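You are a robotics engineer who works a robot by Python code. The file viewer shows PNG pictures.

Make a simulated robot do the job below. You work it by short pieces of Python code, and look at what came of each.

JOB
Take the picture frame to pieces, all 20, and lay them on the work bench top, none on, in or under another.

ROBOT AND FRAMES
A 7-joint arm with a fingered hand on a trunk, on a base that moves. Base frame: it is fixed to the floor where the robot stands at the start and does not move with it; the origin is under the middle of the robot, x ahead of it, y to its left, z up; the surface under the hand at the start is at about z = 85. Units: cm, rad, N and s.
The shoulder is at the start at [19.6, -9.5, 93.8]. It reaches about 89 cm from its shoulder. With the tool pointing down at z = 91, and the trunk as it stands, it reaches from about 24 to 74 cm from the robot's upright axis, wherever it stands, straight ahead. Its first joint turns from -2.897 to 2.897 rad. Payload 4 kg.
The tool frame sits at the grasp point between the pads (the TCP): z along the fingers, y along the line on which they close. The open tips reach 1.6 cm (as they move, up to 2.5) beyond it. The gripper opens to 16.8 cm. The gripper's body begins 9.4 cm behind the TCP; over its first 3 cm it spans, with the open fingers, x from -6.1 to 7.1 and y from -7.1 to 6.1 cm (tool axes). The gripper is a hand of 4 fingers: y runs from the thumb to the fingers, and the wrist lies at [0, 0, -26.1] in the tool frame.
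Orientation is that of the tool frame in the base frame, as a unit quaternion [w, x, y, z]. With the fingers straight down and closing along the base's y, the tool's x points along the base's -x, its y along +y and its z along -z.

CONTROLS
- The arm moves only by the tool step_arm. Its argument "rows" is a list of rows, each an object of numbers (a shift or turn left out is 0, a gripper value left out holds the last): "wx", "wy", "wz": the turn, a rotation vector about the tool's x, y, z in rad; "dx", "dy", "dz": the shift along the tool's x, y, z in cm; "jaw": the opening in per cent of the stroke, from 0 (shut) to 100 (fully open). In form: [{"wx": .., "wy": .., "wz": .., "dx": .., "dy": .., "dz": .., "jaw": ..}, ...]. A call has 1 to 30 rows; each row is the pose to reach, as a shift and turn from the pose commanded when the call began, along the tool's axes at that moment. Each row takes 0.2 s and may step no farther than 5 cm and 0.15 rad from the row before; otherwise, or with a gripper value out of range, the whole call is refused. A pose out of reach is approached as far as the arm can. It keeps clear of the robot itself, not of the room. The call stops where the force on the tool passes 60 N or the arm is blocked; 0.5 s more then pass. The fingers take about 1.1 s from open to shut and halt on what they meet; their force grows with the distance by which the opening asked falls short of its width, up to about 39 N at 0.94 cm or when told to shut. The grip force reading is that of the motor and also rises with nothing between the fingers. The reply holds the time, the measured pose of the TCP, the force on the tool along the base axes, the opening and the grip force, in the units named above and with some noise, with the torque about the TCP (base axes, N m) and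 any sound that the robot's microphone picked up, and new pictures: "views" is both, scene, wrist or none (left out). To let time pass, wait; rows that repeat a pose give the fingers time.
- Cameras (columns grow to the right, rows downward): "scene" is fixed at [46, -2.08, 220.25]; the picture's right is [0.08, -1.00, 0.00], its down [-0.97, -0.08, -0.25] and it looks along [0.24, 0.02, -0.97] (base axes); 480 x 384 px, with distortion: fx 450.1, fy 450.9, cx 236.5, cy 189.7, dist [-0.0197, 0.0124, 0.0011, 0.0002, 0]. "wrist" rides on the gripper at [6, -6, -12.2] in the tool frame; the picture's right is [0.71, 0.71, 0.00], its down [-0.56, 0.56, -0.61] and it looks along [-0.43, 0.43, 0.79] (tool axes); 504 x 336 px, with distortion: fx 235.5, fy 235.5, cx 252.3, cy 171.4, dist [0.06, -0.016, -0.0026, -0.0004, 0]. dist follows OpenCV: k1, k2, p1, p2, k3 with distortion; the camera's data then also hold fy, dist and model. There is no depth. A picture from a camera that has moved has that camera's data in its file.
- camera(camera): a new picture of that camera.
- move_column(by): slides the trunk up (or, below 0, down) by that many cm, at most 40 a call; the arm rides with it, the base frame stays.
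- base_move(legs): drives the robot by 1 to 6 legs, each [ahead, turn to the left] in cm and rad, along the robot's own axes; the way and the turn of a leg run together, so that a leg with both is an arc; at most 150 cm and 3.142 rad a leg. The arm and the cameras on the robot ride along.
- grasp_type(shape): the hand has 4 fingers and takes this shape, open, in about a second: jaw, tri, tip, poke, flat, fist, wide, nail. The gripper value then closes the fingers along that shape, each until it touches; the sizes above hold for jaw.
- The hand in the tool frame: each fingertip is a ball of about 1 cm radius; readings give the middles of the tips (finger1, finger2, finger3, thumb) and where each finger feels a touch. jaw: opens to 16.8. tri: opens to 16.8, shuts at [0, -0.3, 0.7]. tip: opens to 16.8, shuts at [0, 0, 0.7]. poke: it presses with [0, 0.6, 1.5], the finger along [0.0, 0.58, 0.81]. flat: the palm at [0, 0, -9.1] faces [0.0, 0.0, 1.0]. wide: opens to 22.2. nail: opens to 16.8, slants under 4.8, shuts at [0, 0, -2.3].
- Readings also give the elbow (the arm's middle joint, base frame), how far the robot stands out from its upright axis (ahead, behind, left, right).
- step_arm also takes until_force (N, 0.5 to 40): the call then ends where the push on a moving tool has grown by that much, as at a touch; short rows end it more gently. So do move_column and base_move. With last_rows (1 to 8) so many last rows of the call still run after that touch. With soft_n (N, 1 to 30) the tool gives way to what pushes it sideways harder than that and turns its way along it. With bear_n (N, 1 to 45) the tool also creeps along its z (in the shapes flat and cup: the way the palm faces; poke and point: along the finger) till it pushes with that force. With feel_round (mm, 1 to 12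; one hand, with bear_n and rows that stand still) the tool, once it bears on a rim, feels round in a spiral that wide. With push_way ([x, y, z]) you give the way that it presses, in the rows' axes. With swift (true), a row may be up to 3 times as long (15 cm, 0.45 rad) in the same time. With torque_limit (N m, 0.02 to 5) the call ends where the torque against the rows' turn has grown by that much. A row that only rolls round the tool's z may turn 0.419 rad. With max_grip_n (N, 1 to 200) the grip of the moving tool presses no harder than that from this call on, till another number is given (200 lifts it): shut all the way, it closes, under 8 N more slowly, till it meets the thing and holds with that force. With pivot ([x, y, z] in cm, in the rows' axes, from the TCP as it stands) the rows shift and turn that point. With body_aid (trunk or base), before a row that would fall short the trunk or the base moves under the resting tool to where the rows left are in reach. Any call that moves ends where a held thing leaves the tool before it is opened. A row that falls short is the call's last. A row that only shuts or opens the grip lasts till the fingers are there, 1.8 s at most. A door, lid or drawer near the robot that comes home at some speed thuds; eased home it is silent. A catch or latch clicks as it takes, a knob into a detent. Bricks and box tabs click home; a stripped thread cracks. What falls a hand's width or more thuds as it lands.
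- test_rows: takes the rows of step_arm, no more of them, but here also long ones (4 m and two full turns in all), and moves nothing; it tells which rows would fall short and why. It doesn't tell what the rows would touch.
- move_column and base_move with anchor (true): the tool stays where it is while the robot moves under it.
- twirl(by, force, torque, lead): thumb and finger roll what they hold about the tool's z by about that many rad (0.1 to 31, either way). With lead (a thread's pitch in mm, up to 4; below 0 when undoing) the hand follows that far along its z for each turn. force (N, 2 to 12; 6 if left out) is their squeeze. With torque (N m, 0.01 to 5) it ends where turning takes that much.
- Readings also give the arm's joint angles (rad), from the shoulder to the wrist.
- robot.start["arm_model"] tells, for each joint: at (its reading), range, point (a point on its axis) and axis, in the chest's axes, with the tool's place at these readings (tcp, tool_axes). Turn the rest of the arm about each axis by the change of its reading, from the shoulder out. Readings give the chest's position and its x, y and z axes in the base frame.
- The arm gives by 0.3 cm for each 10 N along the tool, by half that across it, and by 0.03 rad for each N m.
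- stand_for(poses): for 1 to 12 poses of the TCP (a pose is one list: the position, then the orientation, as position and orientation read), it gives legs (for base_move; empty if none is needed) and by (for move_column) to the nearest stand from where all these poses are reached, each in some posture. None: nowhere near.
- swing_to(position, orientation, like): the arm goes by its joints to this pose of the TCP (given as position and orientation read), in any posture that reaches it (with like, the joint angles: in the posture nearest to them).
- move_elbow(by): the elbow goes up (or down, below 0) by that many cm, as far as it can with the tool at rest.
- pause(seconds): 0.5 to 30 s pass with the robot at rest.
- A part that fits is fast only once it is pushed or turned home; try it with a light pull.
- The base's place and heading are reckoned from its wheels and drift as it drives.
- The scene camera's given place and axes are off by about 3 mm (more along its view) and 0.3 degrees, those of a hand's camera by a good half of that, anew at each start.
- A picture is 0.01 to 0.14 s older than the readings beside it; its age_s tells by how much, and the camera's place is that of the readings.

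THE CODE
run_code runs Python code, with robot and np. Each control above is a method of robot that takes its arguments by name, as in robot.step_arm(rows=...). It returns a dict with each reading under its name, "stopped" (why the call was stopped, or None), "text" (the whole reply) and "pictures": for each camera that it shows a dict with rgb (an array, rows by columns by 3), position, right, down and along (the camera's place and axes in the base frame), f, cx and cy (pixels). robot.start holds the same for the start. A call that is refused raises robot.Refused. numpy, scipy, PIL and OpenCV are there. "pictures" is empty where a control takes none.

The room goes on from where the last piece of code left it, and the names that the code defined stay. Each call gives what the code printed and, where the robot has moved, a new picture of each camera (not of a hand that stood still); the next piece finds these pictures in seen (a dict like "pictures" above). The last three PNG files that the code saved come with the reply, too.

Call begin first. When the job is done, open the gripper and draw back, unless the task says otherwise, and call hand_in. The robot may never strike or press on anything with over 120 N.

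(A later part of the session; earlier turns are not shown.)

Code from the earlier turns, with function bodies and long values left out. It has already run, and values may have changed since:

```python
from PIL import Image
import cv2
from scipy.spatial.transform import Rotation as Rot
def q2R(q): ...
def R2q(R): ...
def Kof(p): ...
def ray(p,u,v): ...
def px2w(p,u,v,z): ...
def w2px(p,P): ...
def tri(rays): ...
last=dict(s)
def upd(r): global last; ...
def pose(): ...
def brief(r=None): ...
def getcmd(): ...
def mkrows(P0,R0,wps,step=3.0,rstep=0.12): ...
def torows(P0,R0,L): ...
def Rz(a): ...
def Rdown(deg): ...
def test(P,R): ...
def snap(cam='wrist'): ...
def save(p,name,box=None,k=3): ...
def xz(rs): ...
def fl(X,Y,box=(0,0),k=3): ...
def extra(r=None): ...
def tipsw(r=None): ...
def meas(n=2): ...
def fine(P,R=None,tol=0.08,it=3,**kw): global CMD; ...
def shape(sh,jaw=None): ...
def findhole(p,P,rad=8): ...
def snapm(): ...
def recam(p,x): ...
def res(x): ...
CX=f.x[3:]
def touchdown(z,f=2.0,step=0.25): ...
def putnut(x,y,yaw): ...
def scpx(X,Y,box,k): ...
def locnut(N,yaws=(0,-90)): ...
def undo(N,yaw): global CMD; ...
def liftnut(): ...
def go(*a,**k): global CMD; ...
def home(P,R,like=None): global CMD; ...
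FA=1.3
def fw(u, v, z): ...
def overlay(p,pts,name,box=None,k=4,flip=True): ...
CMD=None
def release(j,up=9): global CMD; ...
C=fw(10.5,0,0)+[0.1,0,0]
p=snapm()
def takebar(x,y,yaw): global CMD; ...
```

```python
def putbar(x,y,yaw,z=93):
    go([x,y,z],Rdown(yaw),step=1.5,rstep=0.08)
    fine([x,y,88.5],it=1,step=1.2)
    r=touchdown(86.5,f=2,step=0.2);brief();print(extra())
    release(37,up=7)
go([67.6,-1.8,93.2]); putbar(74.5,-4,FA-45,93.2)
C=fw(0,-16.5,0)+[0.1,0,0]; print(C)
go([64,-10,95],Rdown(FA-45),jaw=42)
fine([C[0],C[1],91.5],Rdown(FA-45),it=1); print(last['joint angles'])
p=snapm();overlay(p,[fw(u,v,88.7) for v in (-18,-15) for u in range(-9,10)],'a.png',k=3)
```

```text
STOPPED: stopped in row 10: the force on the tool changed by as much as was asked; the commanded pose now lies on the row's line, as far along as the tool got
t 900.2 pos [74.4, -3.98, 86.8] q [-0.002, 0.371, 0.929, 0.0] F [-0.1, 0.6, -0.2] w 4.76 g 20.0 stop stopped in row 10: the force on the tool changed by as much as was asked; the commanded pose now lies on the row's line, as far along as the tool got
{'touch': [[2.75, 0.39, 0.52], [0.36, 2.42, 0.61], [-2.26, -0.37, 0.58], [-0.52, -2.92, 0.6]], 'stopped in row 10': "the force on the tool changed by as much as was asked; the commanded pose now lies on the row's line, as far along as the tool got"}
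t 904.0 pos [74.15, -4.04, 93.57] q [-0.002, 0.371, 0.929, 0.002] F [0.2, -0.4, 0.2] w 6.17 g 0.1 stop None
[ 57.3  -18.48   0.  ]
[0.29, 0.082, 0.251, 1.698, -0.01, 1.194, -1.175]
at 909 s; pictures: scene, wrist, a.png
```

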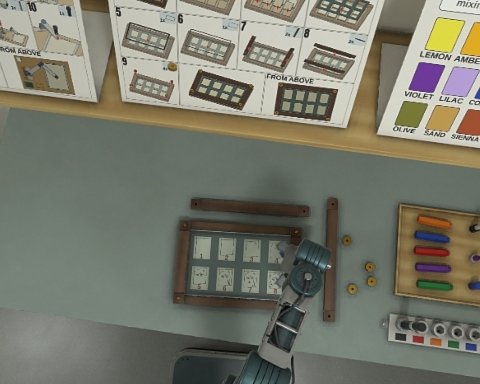

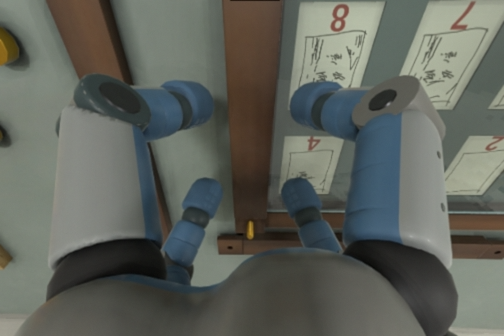

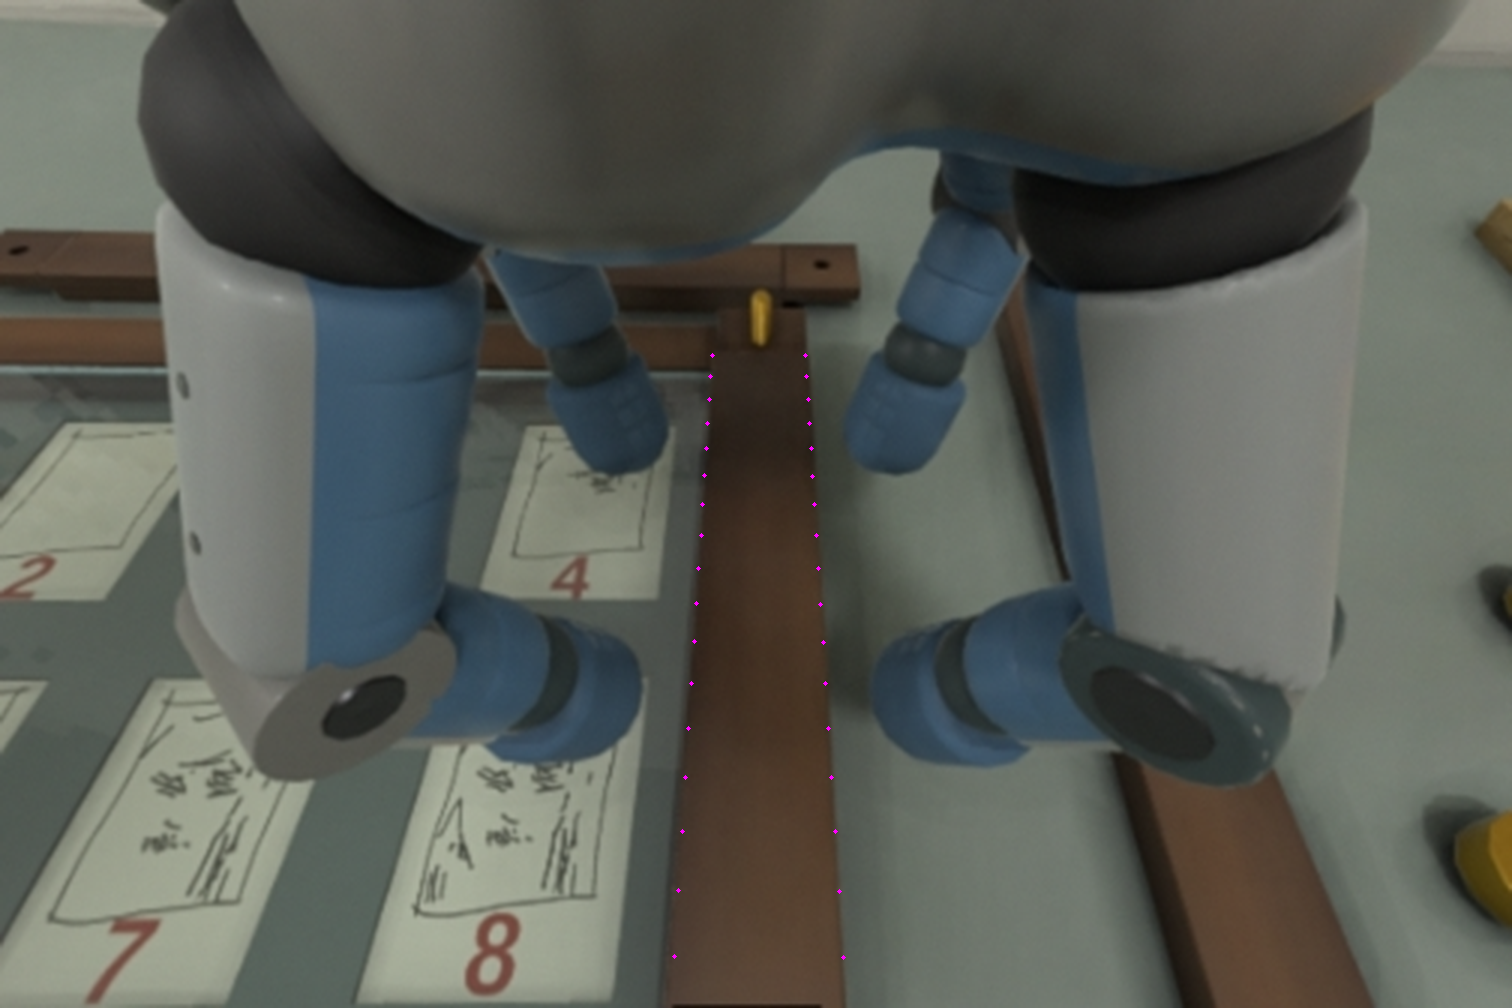

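```python
r=takebar(C[0],C[1],FA-45)
assert not r['stopped']
go([57.3,-18.5,95],step=1.5)
go([47,-20,95],Rdown(-135),step=2,rstep=0.1)
print(test(np.array([39.3,-22,88.]),Rdown(-138))[:200]); print(last['joint angles'],last['stands out'])
putbar(39.3,-22,-138,94)
```

```text
STOPPED: stopped in row 7: the force on the tool changed by as much as was asked; the commanded pose now lies on the row's line, as far along as the tool got
t 913.7 pos [57.39, -18.63, 89.26] q [-0.003, 0.374, 0.927, 0.0] F [0.5, 0.0, 1.0] w 6.99 g 0.0 stop stopped in row 7: the force on the tool changed by as much as was asked; the commanded pose now lies on the row's line, as far along as the tool got
[ 57.22 -18.48  89.2 ] {'mean force': [-0.14, 0.6, 0.39], 'touch': [None, [-0.64, 4.64, 1.78], None, None]}
t 918.7 pos [57.39, -18.47, 89.32] q [0.002, 0.37, 0.929, -0.001] F [-0.2, 0.3, -0.6] w 4.57 g 20.2 stop None
{'mean force': [-0.1, 0.5, 0.33], 'touch': [[2.73, -0.28, 0.72], [-0.25, 2.64, 0.69], [-2.52, 0.56, 0.61], [0.38, -2.53, 0.49]]}
t 921.1 pos [57.41, -18.44, 90.56] q [0.002, 0.37, 0.929, -0.001] F [-0.9, 0.5, -1.1] w 4.56 g 19.8 stop None
{'mean force': [-0.74, 0.01, -0.86], 'touch': [[2.73, -0.25, 0.81], [-0.22, 2.57, 0.64], [-2.5, 0.45, 0.61], [0.39, -2.52, 0.49]]} [0.01, -0.03, 0.02]
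t 924.4 pos [57.4, -18.46, 92.73] q [0.001, 0.37, 0.929, -0.002] F [-0.1, 0.5, -0.3] w 4.56 g 20.2 stop None
{'mean force': [-0.14, -0.19, -0.46], 'touch': [[2.64, -0.28, 0.57], [-0.3, 2.55, 0.71], [-2.48, 0.43, 0.52], [0.4, -2.4, 0.43]]} [-0.04, 0.01, -0.01]
every row is in reach
fingertips at the last pose, as now bent (base frame): [[41.5, -20.1, 87.4], [41.3, -24.2, 87.5], [37.2, -24.0, 87.5], [37.5, -20.0, 87.5]]
[0.152, 0.468, -0.063, 1.96, -0.003, 1.243, 0.168] [53.4, 25.5, 26.7, 26.7]
STOPPED: stopped in row 10: the force on the tool changed by as much as was asked; the commanded pose now lies on the row's line, as far along as the tool got
t 936.6 pos [39.38, -21.95, 86.73] q [0.002, 0.934, 0.357, 0.001] F [-0.7, 0.6, 0.5] w 4.64 g 20.0 stop stopped in row 10: the force on the tool changed by as much as was asked; the commanded pose now lies on the row's line, as far along as the tool got
{'touch': [[2.68, -0.3, 0.67], [-0.26, 2.69, 0.61], [-2.47, 0.4, 0.45], [0.46, -2.42, 0.5]], 'stopped in row 10': "the force on the tool changed by as much as was asked; the commanded pose now lies on the row's line, as far along as the tool got"}
t 940.3 pos [39.51, -22.02, 93.85] q [0.0, 0.934, 0.357, 0.002] F [0.9, 0.9, 0.7] w 6.2 g 0.0 stop None
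at 940 s; pictures: scene, wrist
```

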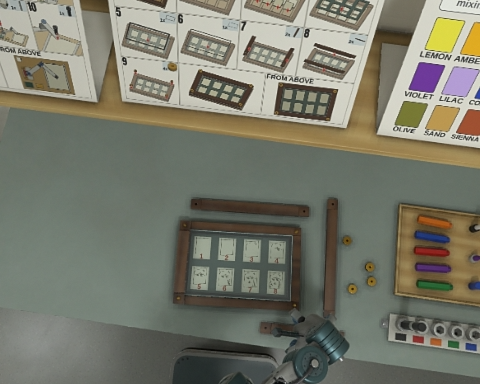

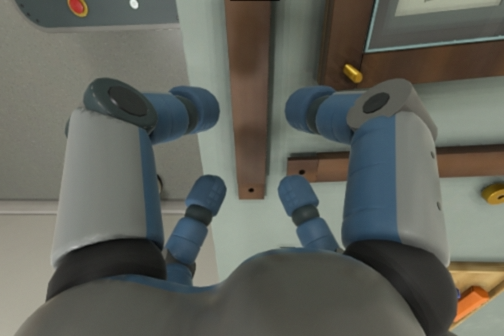

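```python
C=fw(0,16.45,0)+[0.1,0,0]; print(C)
go([50,0,96],Rdown(FA-45),jaw=42)
go([C[0],C[1],92],Rdown(FA-45))
r=takebar(C[0],C[1],FA-45)
assert not r['stopped']
go([C[0],C[1],95],step=1.5)
go([58,-24,95],Rdown(FA-45),step=2.5)
fine([58,-23.85,88.8],it=2,step=1.2)
r=touchdown(86.5,f=2,step=0.2);brief();print(extra())
release(33)
go([50,-2,100],Rdown(FA-45),jaw=100)
```

```text
[56.56 14.47  0.  ]
STOPPED: stopped in row 7: the force on the tool changed by as much as was asked; the commanded pose now lies on the row's line, as far along as the tool got
t 950.2 pos [56.59, 14.64, 89.19] q [-0.001, 0.371, 0.929, 0.0] F [-0.3, -0.1, 0.0] w 7.09 g 0.0 stop stopped in row 7: the force on the tool changed by as much as was asked; the commanded pose now lies on the row's line, as far along as the tool got
[56.55 14.43 89.3 ] {'mean force': [0.0, -0.22, 0.92], 'touch': [None, None, [-4.74, 0.01, 1.76], None]}
t 955.0 pos [56.61, 14.45, 89.46] q [0.002, 0.371, 0.929, 0.001] F [-0.7, -0.6, 0.0] w 4.69 g 20.1 stop None
{'mean force': [-0.18, -0.19, -0.02], 'touch': [[2.65, -0.38, 0.74], [-0.33, 2.58, 0.64], [-2.7, 0.5, 0.63], [0.41, -2.61, 0.59]]}
t 956.8 pos [56.44, 14.59, 90.58] q [0.005, 0.372, 0.928, 0.002] F [0.5, -0.9, -0.1] w 4.69 g 19.6 stop None
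{'mean force': [-0.42, -0.65, -0.5], 'touch': [[2.58, -0.39, 0.69], [-0.41, 2.59, 0.55], [-2.76, 0.41, 0.62], [0.41, -2.7, 0.68]]} [0.03, -0.01, -0.08]
t 959.9 pos [56.24, 14.59, 92.99] q [0.004, 0.371, 0.929, 0.001] F [-0.1, -1.0, -1.2] w 4.69 g 20.0 stop None
{'mean force': [-0.12, -0.02, -0.63], 'touch': [[2.53, -0.39, 0.56], [-0.38, 2.63, 0.62], [-2.72, 0.42, 0.62], [0.4, -2.73, 0.61]]} [0.0, -0.03, -0.02]
STOPPED: stopped in row 12: the force on the tool changed by as much as was asked; the commanded pose now lies on the row's line, as far along as the tool got
t 973.3 pos [57.86, -23.75, 86.84] q [0.0, 0.374, 0.927, 0.001] F [0.4, -0.1, 1.9] w 4.69 g 20.2 stop stopped in row 12: the force on the tool changed by as much as was asked; the commanded pose now lies on the row's line, as far along as the tool got
{'touch': [[2.59, -0.41, 0.62], [-0.37, 2.67, 0.58], [-2.71, 0.42, 0.51], [0.33, -2.74, 0.63]], 'stopped in row 12': "the force on the tool changed by as much as was asked; the commanded pose now lies on the row's line, as far along as the tool got"}
t 976.5 pos [57.64, -23.81, 95.85] q [0.0, 0.374, 0.927, 0.0] F [-0.2, -0.1, -0.1] w 5.39 g 0.1 stop None
at 979 s; pictures: scene, wrist
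```

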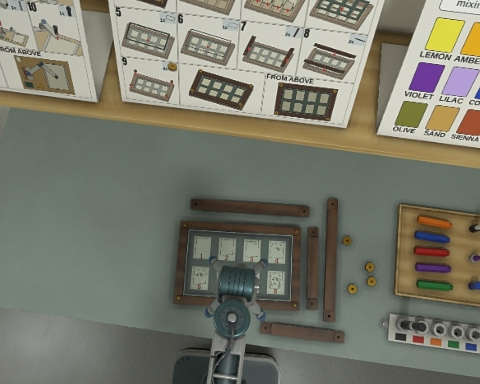

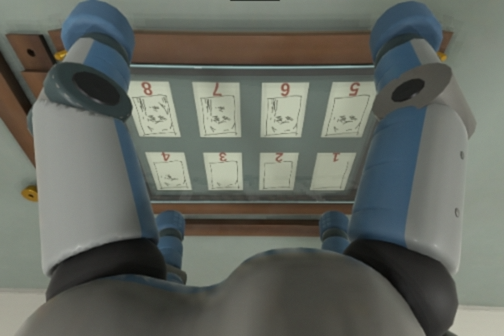

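```python
def snapa(n=4):
    p=snapm(); a=[p['rgb'].astype(float)]+[snap()['rgb'].astype(float) for i in range(n-1)]
    p['rgb']=np.mean(a,0).round().astype(np.uint8); return p
def savef(p,name,box=(130,90,380,336),k=5): save(p['rgb'][::-1,::-1],name,box=box,k=k)
go([47,11,92.5],Rdown(FA-45),jaw=100)
g1=snapa(); savef(g1,'a.png')
go([67,11,92.5],Rdown(FA-45))
g2=snapa(); savef(g2,'b.png')
```

```text
at 984 s; pictures: scene, wrist, a.png, b.png
```

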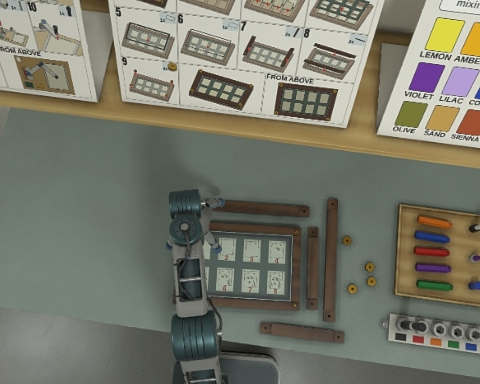

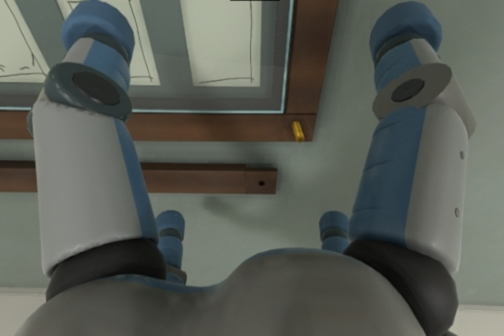

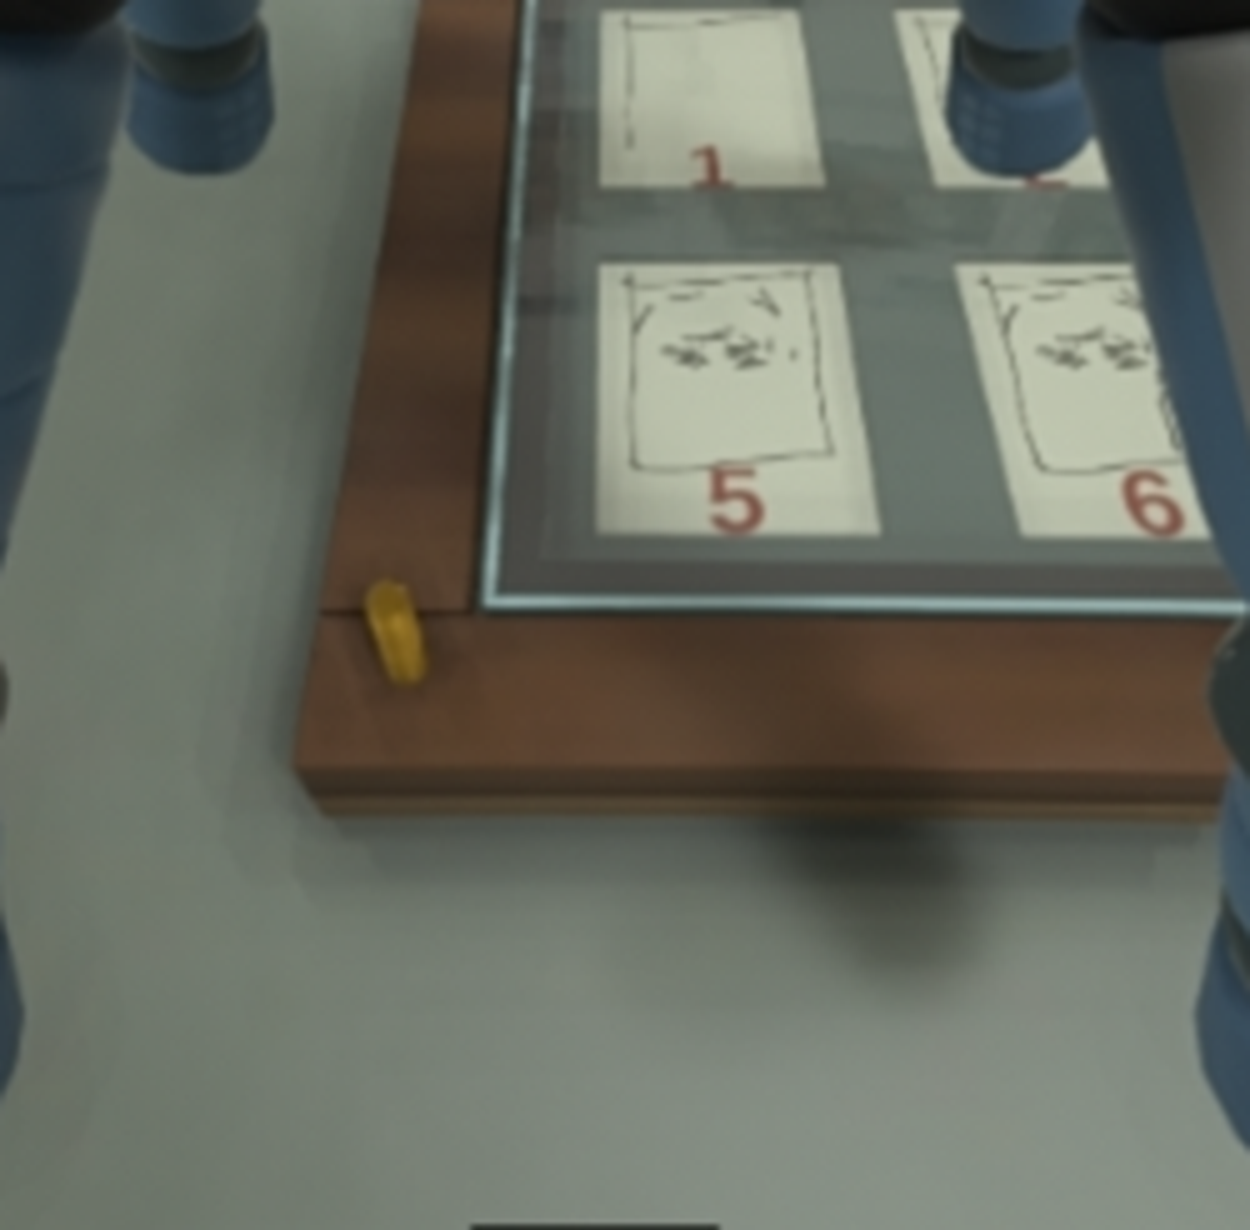

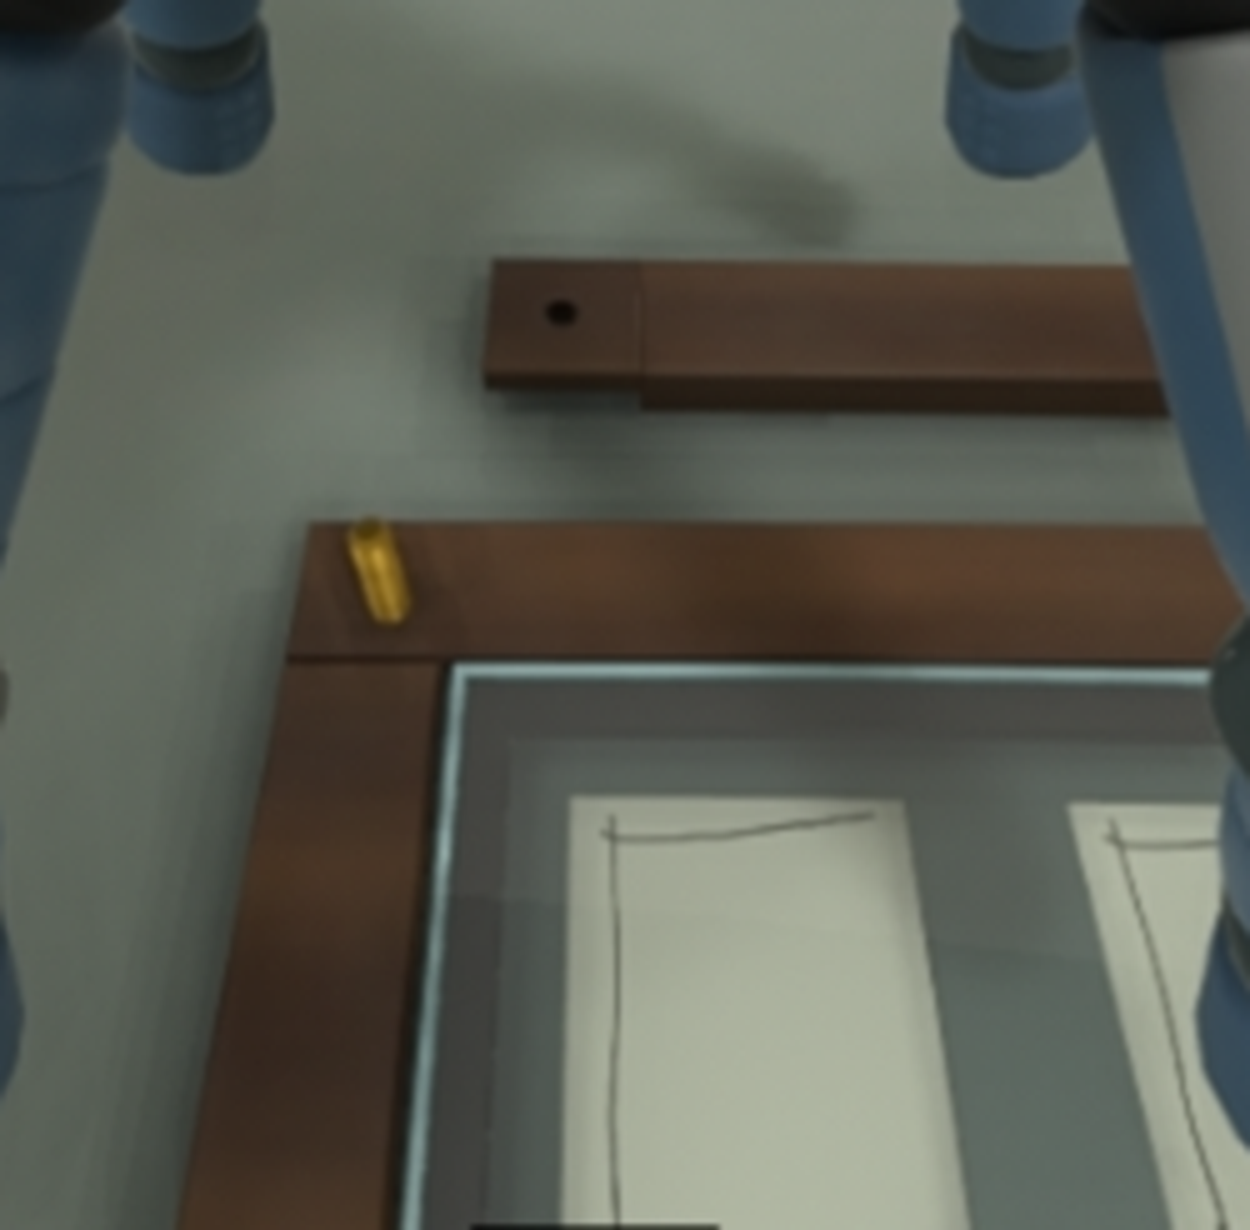

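```python
go([58,5,96],Rdown(FA-45)); shape('tip',50)
fine([58,6,90.3],Rdown(FA-90),it=1)
r=touchdown(88.6,f=2,step=0.2);brief()
r=go(hold=7,bear_n=4);brief();print(extra())
t0=snapa(2)
P,R=pose()
for d in (0.3,0.6,0.6):
    P,R=pose(); CMD=None
    r=go(P+[0,-d,0],step=0.1,bear_n=4,hold=2);brief();print(extra())
t1=snapa(2)
CMD=None;P,R=pose();go(P+[0,0.15,3]);
fine([58,6,92],it=1);t2=snapa(2)
save(np.hstack([t0['rgb'][:,100:400],t1['rgb'][:,100:400]]),'a.png',k=3)
```

```text
STOPPED: stopped in row 8: the force on the tool changed by as much as was asked; the commanded pose now lies on the row's line, as far along as the tool got
t 994.0 pos [57.89, 6.38, 89.14] q [-0.001, 0.699, 0.715, -0.001] F [0.8, -0.3, 1.0] w 8.37 g 0.0 stop stopped in row 8: the force on the tool changed by as much as was asked; the commanded pose now lies on the row's line, as far along as the tool got
t 996.1 pos [57.92, 6.36, 89.14] q [0.0, 0.698, 0.716, 0.002] F [-1.2, 1.5, 4.1] w 8.32 g 0.0 stop None
{'mean force': [-0.49, 0.39, 3.85], 'touch': [None, [-0.09, 5.36, 1.71], None, None]}
t 998.7 pos [58.11, 5.97, 89.21] q [0.0, 0.698, 0.716, 0.001] F [0.7, 1.9, 5.8] w 8.54 g 0.0 stop None
{'mean force': [0.0, 1.25, 4.27], 'touch': [None, [-0.07, 5.63, 1.75], None, [-0.2, -5.6, 1.71]]}
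t 1000.8 pos [57.89, 5.32, 89.29] q [0.0, 0.698, 0.716, 0.002] F [1.0, 1.2, 3.5] w 8.28 g 0.1 stop None
{'mean force': [0.19, 1.0, 4.64], 'touch': [None, [-0.13, 5.37, 1.84], None, None]}
t 1002.8 pos [58.07, 4.63, 89.24] q [-0.001, 0.698, 0.716, 0.001] F [0.3, 0.0, 2.5] w 8.45 g 0.0 stop None
{'mean force': [-0.56, 1.43, 5.05], 'touch': [None, [-0.1, 5.56, 1.66], None, [-0.1, -5.53, 1.76]]}
at 1008 s; pictures: scene, wrist, a.png
```

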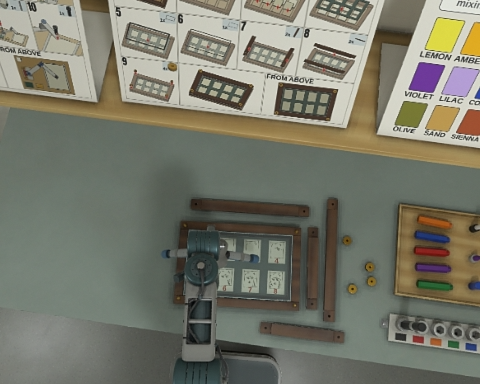

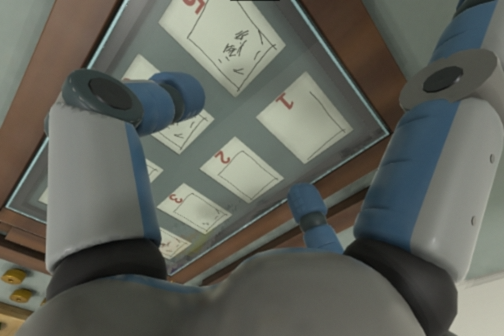

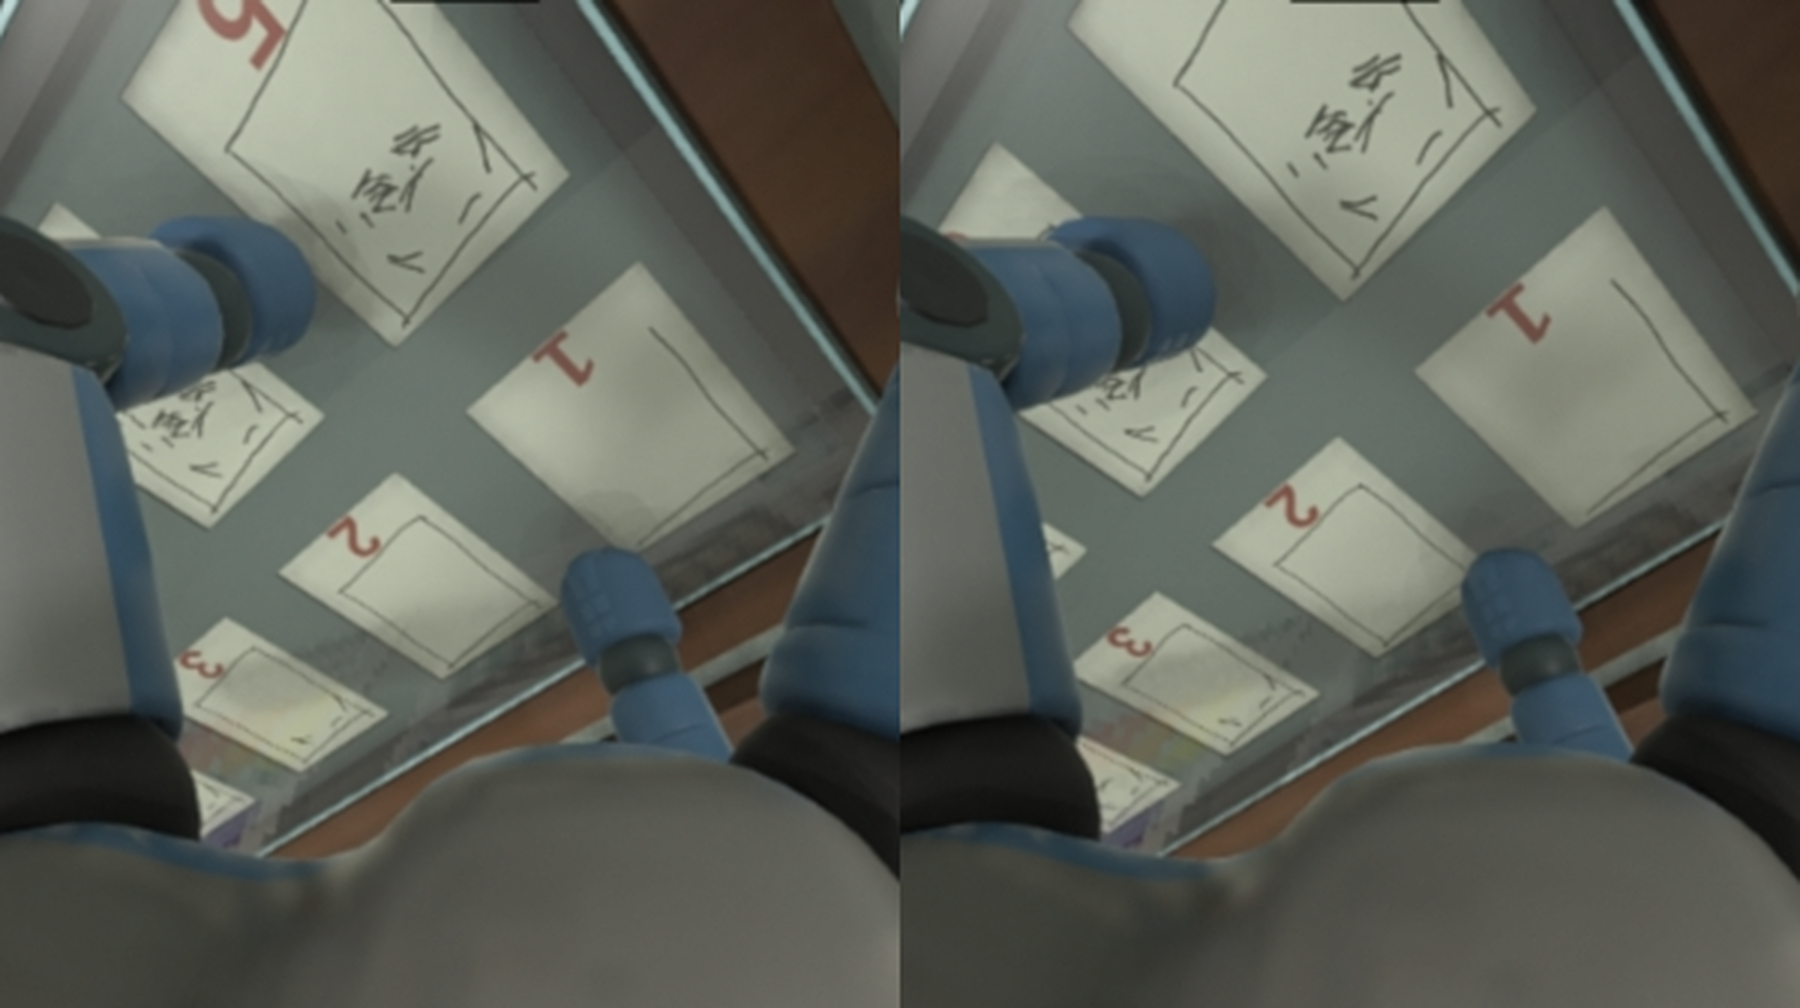

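```python
def fric(x,y,z,d,yaw,n=8):
    global CMD
    fine([x,y,z+1.2],Rdown(yaw),it=1)
    r=touchdown(z-0.6,f=2,step=0.2)
    r=go(hold=8,bear_n=n); print('press',r['position'],extra())
    P,R=pose(); CMD=(P,R)
    for k in (1,2,3,4):
        r=go(P+np.array(d)*k,step=0.15); f=r['force']; r=upd(robot.pause(seconds=0.5)); print(r['position'],f,r['mean force'],r.get('touch'))
    CMD=None;P,R=pose();go(P+[0,0,5])
fric(58,6,89.2,[0,-0.5,0],FA-90)
go([55,35,94]);fric(55,35,86.8,[0,-0.5,0],FA-90)
fric(55,35,86.8,[0.5,0,0],FA-90)
```

```text
STOPPED: stopped in row 8: the force on the tool changed by as much as was asked; the commanded pose now lies on the row's line, as far along as the tool got
press [58.05, 5.96, 89.3] {'mean force': [-0.08, 0.4, 7.72], 'touch': [None, [-0.05, 5.49, 1.84], None, [-0.08, -5.53, 1.65]]}
[58.1, 5.56, 89.12] [-0.1, 2.3, 6.0] [-0.36, 1.92, 6.66] [None, [-0.1, 5.36, 1.77], None, [-0.11, -5.48, 1.74]]
[57.96, 5.09, 89.16] [0.6, 2.0, 7.0] [0.77, 2.24, 7.22] [None, [0.3, 5.61, 1.67], None, [0.21, -5.52, 1.67]]
[57.93, 4.62, 89.18] [-0.4, 1.7, 4.9] [-0.15, 1.21, 4.69] [None, [0.39, 5.4, 1.67], None, [0.19, -5.51, 1.68]]
[58.03, 4.15, 89.2] [0.3, 1.6, 5.0] [0.42, 1.61, 4.5] [None, [0.33, 5.65, 1.79], None, [0.26, -5.53, 1.63]]
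STOPPED: stopped in row 8: the force on the tool changed by as much as was asked; the commanded pose now lies on the row's line, as far along as the tool got
press [54.89, 34.92, 86.86] {'mean force': [-0.27, -0.43, 7.68], 'touch': [None, [-0.04, 5.53, 1.71], None, [0.0, -5.53, 1.69]]}
[55.07, 34.55, 86.81] [-1.5, 2.9, 8.7] [-0.86, 2.47, 8.43] [None, [-0.06, 5.47, 1.71], None, [-0.1, -5.47, 1.73]]
[55.01, 34.26, 86.81] [-0.6, 1.3, 5.9] [-0.03, 1.49, 6.1] [None, [-0.14, 5.42, 1.7], None, None]
[55.18, 33.61, 86.74] [0.1, 2.5, 5.7] [0.53, 1.98, 5.77] [None, [-0.13, 5.54, 1.76], None, [-0.14, -5.52, 1.67]]
[55.07, 33.22, 86.7] [0.2, 2.2, 8.9] [0.31, 2.67, 8.67] [None, [-0.07, 5.58, 1.7], None, [-0.24, -5.53, 1.68]]
STOPPED: stopped in row 7: the force on the tool changed by as much as was asked; the commanded pose now lies on the row's line, as far along as the tool got
press [54.7, 35.0, 86.68] {'mean force': [-0.77, 0.34, 7.65], 'touch': [None, [-0.15, 5.57, 1.65], None, [-0.16, -5.5, 1.77]]}
[55.27, 35.03, 86.76] [-1.4, 1.3, 8.5] [-2.06, 0.84, 8.45] [None, [-0.12, 5.49, 1.74], None, [-0.06, -5.46, 1.77]]
[55.97, 34.89, 86.71] [0.4, -0.1, 6.7] [0.83, 0.03, 6.47] [None, [0.01, 5.62, 1.7], None, [0.03, -6.01, 1.7]]
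[56.23, 35.12, 86.73] [-3.3, -0.5, 9.9] [-2.88, -0.49, 9.24] [None, [0.0, 5.37, 1.7], None, [-0.02, -5.47, 1.71]]
[56.89, 34.91, 86.74] [-1.6, 1.5, 5.3] [-0.58, 0.62, 5.96] [None, [-0.13, 5.71, 1.68], None, [0.02, -5.38, 1.69]]
at 1055 s; pictures: scene, wrist
```

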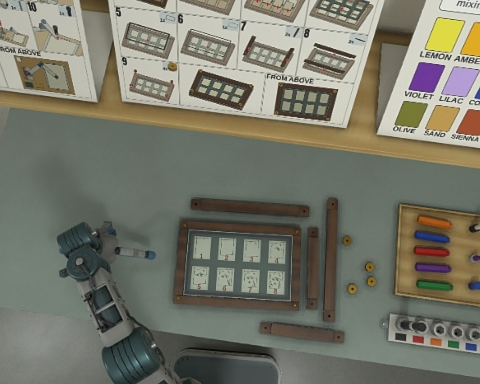

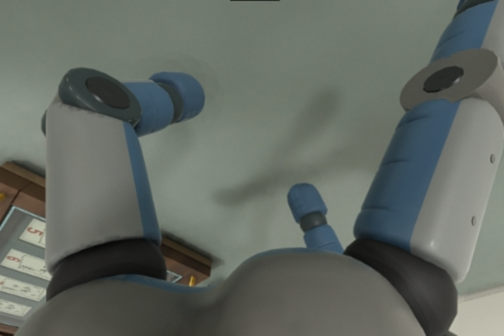

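```python
def Rtilt(yaw,ax,deg): return Rdown(yaw)@Rot.from_rotvec(np.array(ax)*np.radians(deg)).as_matrix()
def avgtouch(n=4):
    T=[[],[],[],[]];Fp=[];Ps=[];Fs=[]
    for i in range(n):
        r=upd(robot.pause(seconds=0.5)); Fp.append(r['fingertips']);Ps.append(r['position']);Fs.append(r['mean force'])
        for k,t in enumerate(r.get('touch') or []):
            if t is not None: T[k].append(t)
    return np.mean(Ps,0),np.mean(Fp,0),[np.mean(t,0) if t else None for t in T],np.mean(Fs,0)
def probe(R,xy=(55,35)):
    global CMD
    tips=np.array(last['fingertips'])
    low=(tips@R.T)[:,2].min()
    z=85+1.1-low
    go([xy[0],xy[1],z+3],R); fine([xy[0],xy[1],z+0.7],R,it=1,step=1)
    r=go([xy[0],xy[1],z-0.8],R,step=0.15,until_force=2.5)
    r=go(hold=3,bear_n=3,push_way=[float(x) for x in R.T@np.array([0,0,-1.])])
    P,Fp,T,F=avgtouch(3)
    for k in range(4):
        if T[k] is not None: print('  finger',k,'mid',Fp[k],'touch-mid',T[k]-Fp[k],'mid height',round((P+R@Fp[k])[2]-85,2),'F',F)
    CMD=None; go(P+[0,0,3],R)
import io,contextlib
for j in (100,92,50,20):
    go(jaw=j,hold=2); print('jaw',j,last['gripper_width']); probe(Rdown(-90))
go(jaw=92,hold=2)
for a in (15,30,45):
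    print('tilt',a); probe(Rtilt(-90,[1,0,0],a))
go([55,35,96],Rdown(-90))
```

```text
jaw 100 16.65
STOPPED: stopped in row 8: the force on the tool changed by as much as was asked; the commanded pose now lies on the row's line, as far along as the tool got
  finger 1 mid [0.01 9.31 0.67] touch-mid [-0.06  0.1   0.8 ] mid height 0.8 F [ 0.02 -0.26  2.6 ]
  finger 3 mid [ 0.03 -9.26  0.76] touch-mid [-0.02 -0.05  0.76] mid height 0.71 F [ 0.02 -0.26  2.6 ]
jaw 92 15.32
STOPPED: stopped in row 10: the force on the tool changed by as much as was asked; the commanded pose now lies on the row's line, as far along as the tool got
  finger 1 mid [0.01 8.28 0.73] touch-mid [0.   0.17 0.88] mid height 0.81 F [-0.2   0.02  4.08]
  finger 3 mid [ 0.02 -8.44  0.71] touch-mid [-0.04 -0.03  0.87] mid height 0.84 F [-0.2   0.02  4.08]
jaw 50 8.38
STOPPED: stopped in row 8: the force on the tool changed by as much as was asked; the commanded pose now lies on the row's line, as far along as the tool got
  finger 1 mid [-0.04  5.17  0.69] touch-mid [0.06 0.33 0.95] mid height 1.0 F [ 0.23 -0.03  3.69]
  finger 3 mid [-0.03 -5.13  0.69] touch-mid [ 0.03 -0.32  1.09] mid height 1.0 F [ 0.23 -0.03  3.69]
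jaw 20 3.39
STOPPED: stopped in row 8: the force on the tool changed by as much as was asked; the commanded pose now lies on the row's line, as far along as the tool got
  finger 1 mid [0.01 2.6  0.69] touch-mid [-0.01  0.03  1.07] mid height 1.06 F [ 0.2  -0.12  3.32]
  finger 3 mid [ 0.02 -2.6   0.73] touch-mid [-0.02 -0.13  1.08] mid height 1.02 F [ 0.2  -0.12  3.32]
tilt 15
STOPPED: stopped in row 9: the force on the tool changed by as much as was asked; the commanded pose now lies on the row's line, as far along as the tool got
  finger 1 mid [0.02 8.77 0.65] touch-mid [-0.03  0.69  0.76] mid height 0.94 F [0.47 0.06 2.63]
tilt 30
DEV [-0.07 -0.12 -1.42] F [0.1, 0.5, 0.7] {'out of reach, approached as far as the arm can': 'row 2 (row 2: joint 6 at its end (1 is at the shoulder); short by 0.6 cm and 0.07 rad)'}
DEV [ 0.23 -0.19 -1.47] F [0.7, -0.1, 0.0] {}
DEV [ 0.19  0.04 -1.31] F [-0.5, -0.5, 0.5] {'out of reach, approached as far as the arm can': 'row 1 (row 1: joint 6 at its end (1 is at the shoulder); short by 0.5 cm and 0.052 rad)'}
STOPPED: stopped in row 7: the force on the tool changed by as much as was asked; the commanded pose now lies on the row's line, as far along as the tool got
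  finger 1 mid [0.04 8.75 0.59] touch-mid [-0.04  0.73  0.82] mid height 0.07 F [-0.24  0.02  2.18]
DEV [-0.07 -0.04 -2.91] F [-0.2, 0.0, 1.0] {'touch': [None, [0.14, 9.49, 1.38], None, None], 'out of reach, approached as far as the arm can': 'row 1 (row 1: joint 6 at its end (1 is at the shoulder); short by 1.3 cm and 0.052 rad)'}
tilt 45
DEV [ 0.18 -0.13 -5.6 ] F [-0.2, -0.4, 1.2] {'touch': [None, [0.01, 9.45, 1.47], None, None], 'out of reach, approached as far as the arm can': 'row 1 (row 1: joint 6 at its end (1 is at the shoulder); short by 1.0 cm and 0.087 rad)'}
DEV [ 1.62 -0.01 -4.19] F [-4.4, -5.1, 31.6] {'touch': [None, [-0.02, 7.76, 1.78], None, None]}
DEV [ 2.26  0.15 -4.57] F [6.4, 2.4, 20.9] {'touch': [None, [-0.38, 12.1, -0.03], None, None], 'out of reach, approached as far as the arm can': 'row 1 (row 1: joint 6 at its end (1 is at the shoulder); short by 1.3 cm and 0.105 rad)'}
STOPPED: stopped in row 1: the force on the tool changed by as much as was asked; the commanded pose now lies on the row's line, as far along as the tool got
  finger 1 mid [0.   8.58 0.71] touch-mid [-0.31  0.81  0.75] mid height -2.33 F [ 1.24 -0.06  4.04]
DEV [ 0.03 -0.1  -2.97] F [0.6, 1.0, 5.2] {'touch': [None, [-0.28, 9.27, 1.57], None, None], 'out of reach, approached as far as the arm can': 'row 1 (row 1: joint 6 at its end (1 is at the shoulder); short by 0.6 cm and 0.105 rad)'}
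DEV [-1.5  -0.24 -4.53] F [0.2, 0.4, -0.4] {}
at 1127 s; pictures: scene, wrist
```

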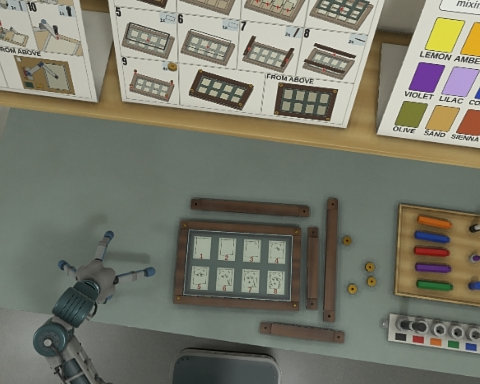

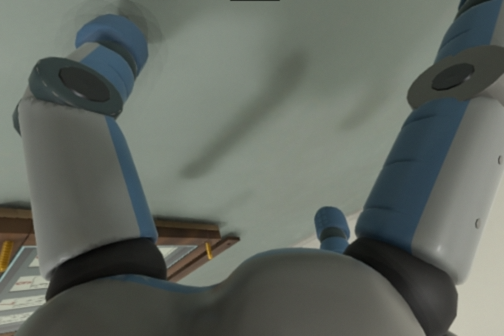

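```python
class Short(Exception): pass
def go(P=None,R=None,jaw=None,step=3.0,rstep=0.12,wps=None,hold=0,quiet=True,**kw):
    global CMD
    P0,R0=getcmd()
    if wps is None:
        wps=[(P0 if P is None else P,R0 if R is None else R,jaw)]
    L=mkrows(P0,R0,wps,step,rstep)
    L+= [L[-1]]*hold
    r=None
    while L:
        ch,L=L[:28],L[28:]
        r=upd(robot.step_arm(rows=torows(P0,R0,ch),**kw))
        sh=[k for k in r if 'out of reach' in k]
        if sh:
            CMD=None; brief(); raise Short(r[sh[0]])
        if r['stopped'] or 'bear_n' in kw or 'soft_n' in kw:
            CMD=None
            if r['stopped']:
                if not (quiet and 'as was asked' in r['stopped']): print('STOPPED:',r['stopped'])
                break
            P0,R0=pose()
        else:
            CMD=(ch[-1][0],ch[-1][1]); P0,R0=CMD
            e=np.array(r['position'])-CMD[0]
            if np.linalg.norm(e)>0.9: print('DEV',e,'F',r['force'])
    return r
def brief(r=None):
    r=r or last
    print('t',r.get('t'),'pos',r['position'],'q',r['orientation'],'F',r['force'],'w',r['gripper_width'],'g',r['grasp_force'],'stop',(r['stopped'] or '')[:45])
def extra(r=None):
    r=r or last
    known={'text','pictures','stopped','t','position','orientation','force','wrist_torque','gripper_width','grasp_force','shape','fingertips','joint angles','elbow','trunk travel left (down, up)','robot x, y, heading','stands out','chest position','chest axes',"joints allow a turn about the tool's z of"}
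    return {k:v for k,v in r.items() if k not in known and not k.startswith('stopped in')}
CMD=None; upd(robot.pause(seconds=0.5)); brief(); print(tipsw(),last['joint angles'],last['trunk travel left (down, up)'])
P,R=pose(); go([P[0]-2,P[1],100],Rdown(-90)); brief()
home([52,28,100],Rdown(-90))
```

```text
t 1127.7 pos [53.22, 34.92, 91.25] q [0.152, 0.689, 0.691, 0.159] F [0.5, 0.0, 0.2] w 15.57 g 0.0 stop 
[[52.66 47.38 92.57]
 [61.36 34.98 94.35]
 [52.79 22.52 92.32]
 [45.72 34.93 86.89]] [-2.126, 1.564, 1.218, 0.093, 1.065, 1.316, -0.532] [-47.8, 11.2]
t 1129.6 pos [51.27, 34.78, 99.97] q [0.002, 0.709, 0.706, 0.0] F [-0.3, 0.7, -0.7] w 15.57 g 0.1 stop 
home [52.06, 28.0, 99.94] [-0.243, -0.452, 0.232, 1.395, 0.075, 1.513, 0.621] [-47.8, 11.2] None
at 1131 s; pictures: scene, wrist
```

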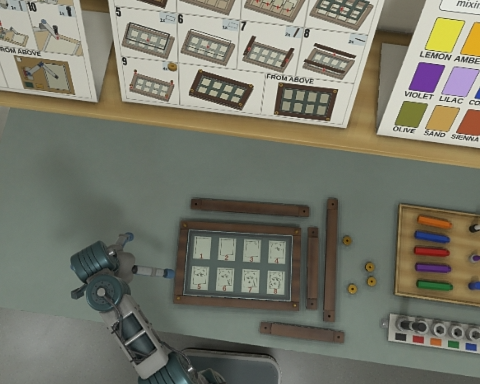

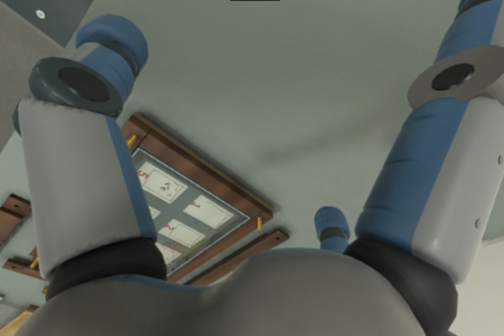

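```python
def ortho(p,c,size,z,res=0.02,ang=0):
    # top-down rectified view: image up = +x, image left = +y (rotated by ang)
    q=recam(p,CX) if 'P' in p else p
    nx,ny=int(size[0]/res),int(size[1]/res)
    U=(size[0]/2-(np.arange(nx)+.5)*res)[:,None]*np.ones((1,ny)); V=np.ones((nx,1))*(size[1]/2-(np.arange(ny)+.5)*res)[None]
    ca,sa=np.cos(np.radians(ang)),np.sin(np.radians(ang))
    W=np.stack([c[0]+ca*U-sa*V,c[1]+sa*U+ca*V,np.full_like(U,z)],-1).reshape(-1,3)-q['position']
    Z=W@q['along']; x=(W@q['right'])/Z; y=(W@q['down'])/Z
    k1,k2,p1_,p2_,k3=q['dist']; r2=x*x+y*y; f=1+k1*r2+k2*r2*r2+k3*r2**3
    xd=x*f+2*p1_*x*y+p2_*(r2+2*x*x); yd=y*f+p1_*(r2+2*y*y)+2*p2_*x*y
    u=q['f']*xd+q['cx']; v=q.get('fy',q['f'])*yd+q['cy']; u[(Z<1)|(r2>2.5)]=-10
    return cv2.remap(p['rgb'],u.reshape(nx,ny).astype(np.float32),v.reshape(nx,ny).astype(np.float32),cv2.INTER_CUBIC)
def grid(a,c,size,res,stepg=1,ang0=True,lab=1):
    a=a.copy()
    for x in np.arange(np.ceil((c[0]-size[0]/2)/stepg)*stepg,c[0]+size[0]/2,stepg):
        r=int((c[0]+size[0]/2-x)/res)
        cv2.putText(a,'%g'%round(x,1),(2,r+4),cv2.FONT_HERSHEY_SIMPLEX,0.45,(255,255,0),1)
        for y in np.arange(np.ceil((c[1]-size[1]/2)/stepg)*stepg,c[1]+size[1]/2,stepg):
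            cv2.circle(a,(int((c[1]+size[1]/2-y)/res),r),1,(255,0,255),-1)
    for y in np.arange(np.ceil((c[1]-size[1]/2)/stepg)*stepg,c[1]+size[1]/2,stepg):
        cv2.putText(a,'%g'%round(y,1),(int((c[1]+size[1]/2-y)/res)-10,14),cv2.FONT_HERSHEY_SIMPLEX,0.45,(255,255,0),1)
    return a
def osave(p,name,c,size,z,res=0.02,stepg=1,gain=1.3):
    a=np.clip(ortho(p,c,size,z,res).astype(float)*gain,0,255).astype(np.uint8)
    Image.fromarray(grid(a,c,size,res,stepg)).save(name)
go([55,5,97],Rdown(FA-45),jaw=100)
go([54,-16,92.5],Rdown(FA-45)); g3=snapa(); osave(g3,'a.png',(53,-16),(16,12),87.42,res=0.0125)
go([57,-17,92.5],Rdown(FA-135)); g4=snapa(); osave(g4,'b.png',(57,-16),(16,12),87.42,res=0.0125)
```

```text
at 1141 s; pictures: scene, wrist, a.png, b.png
```

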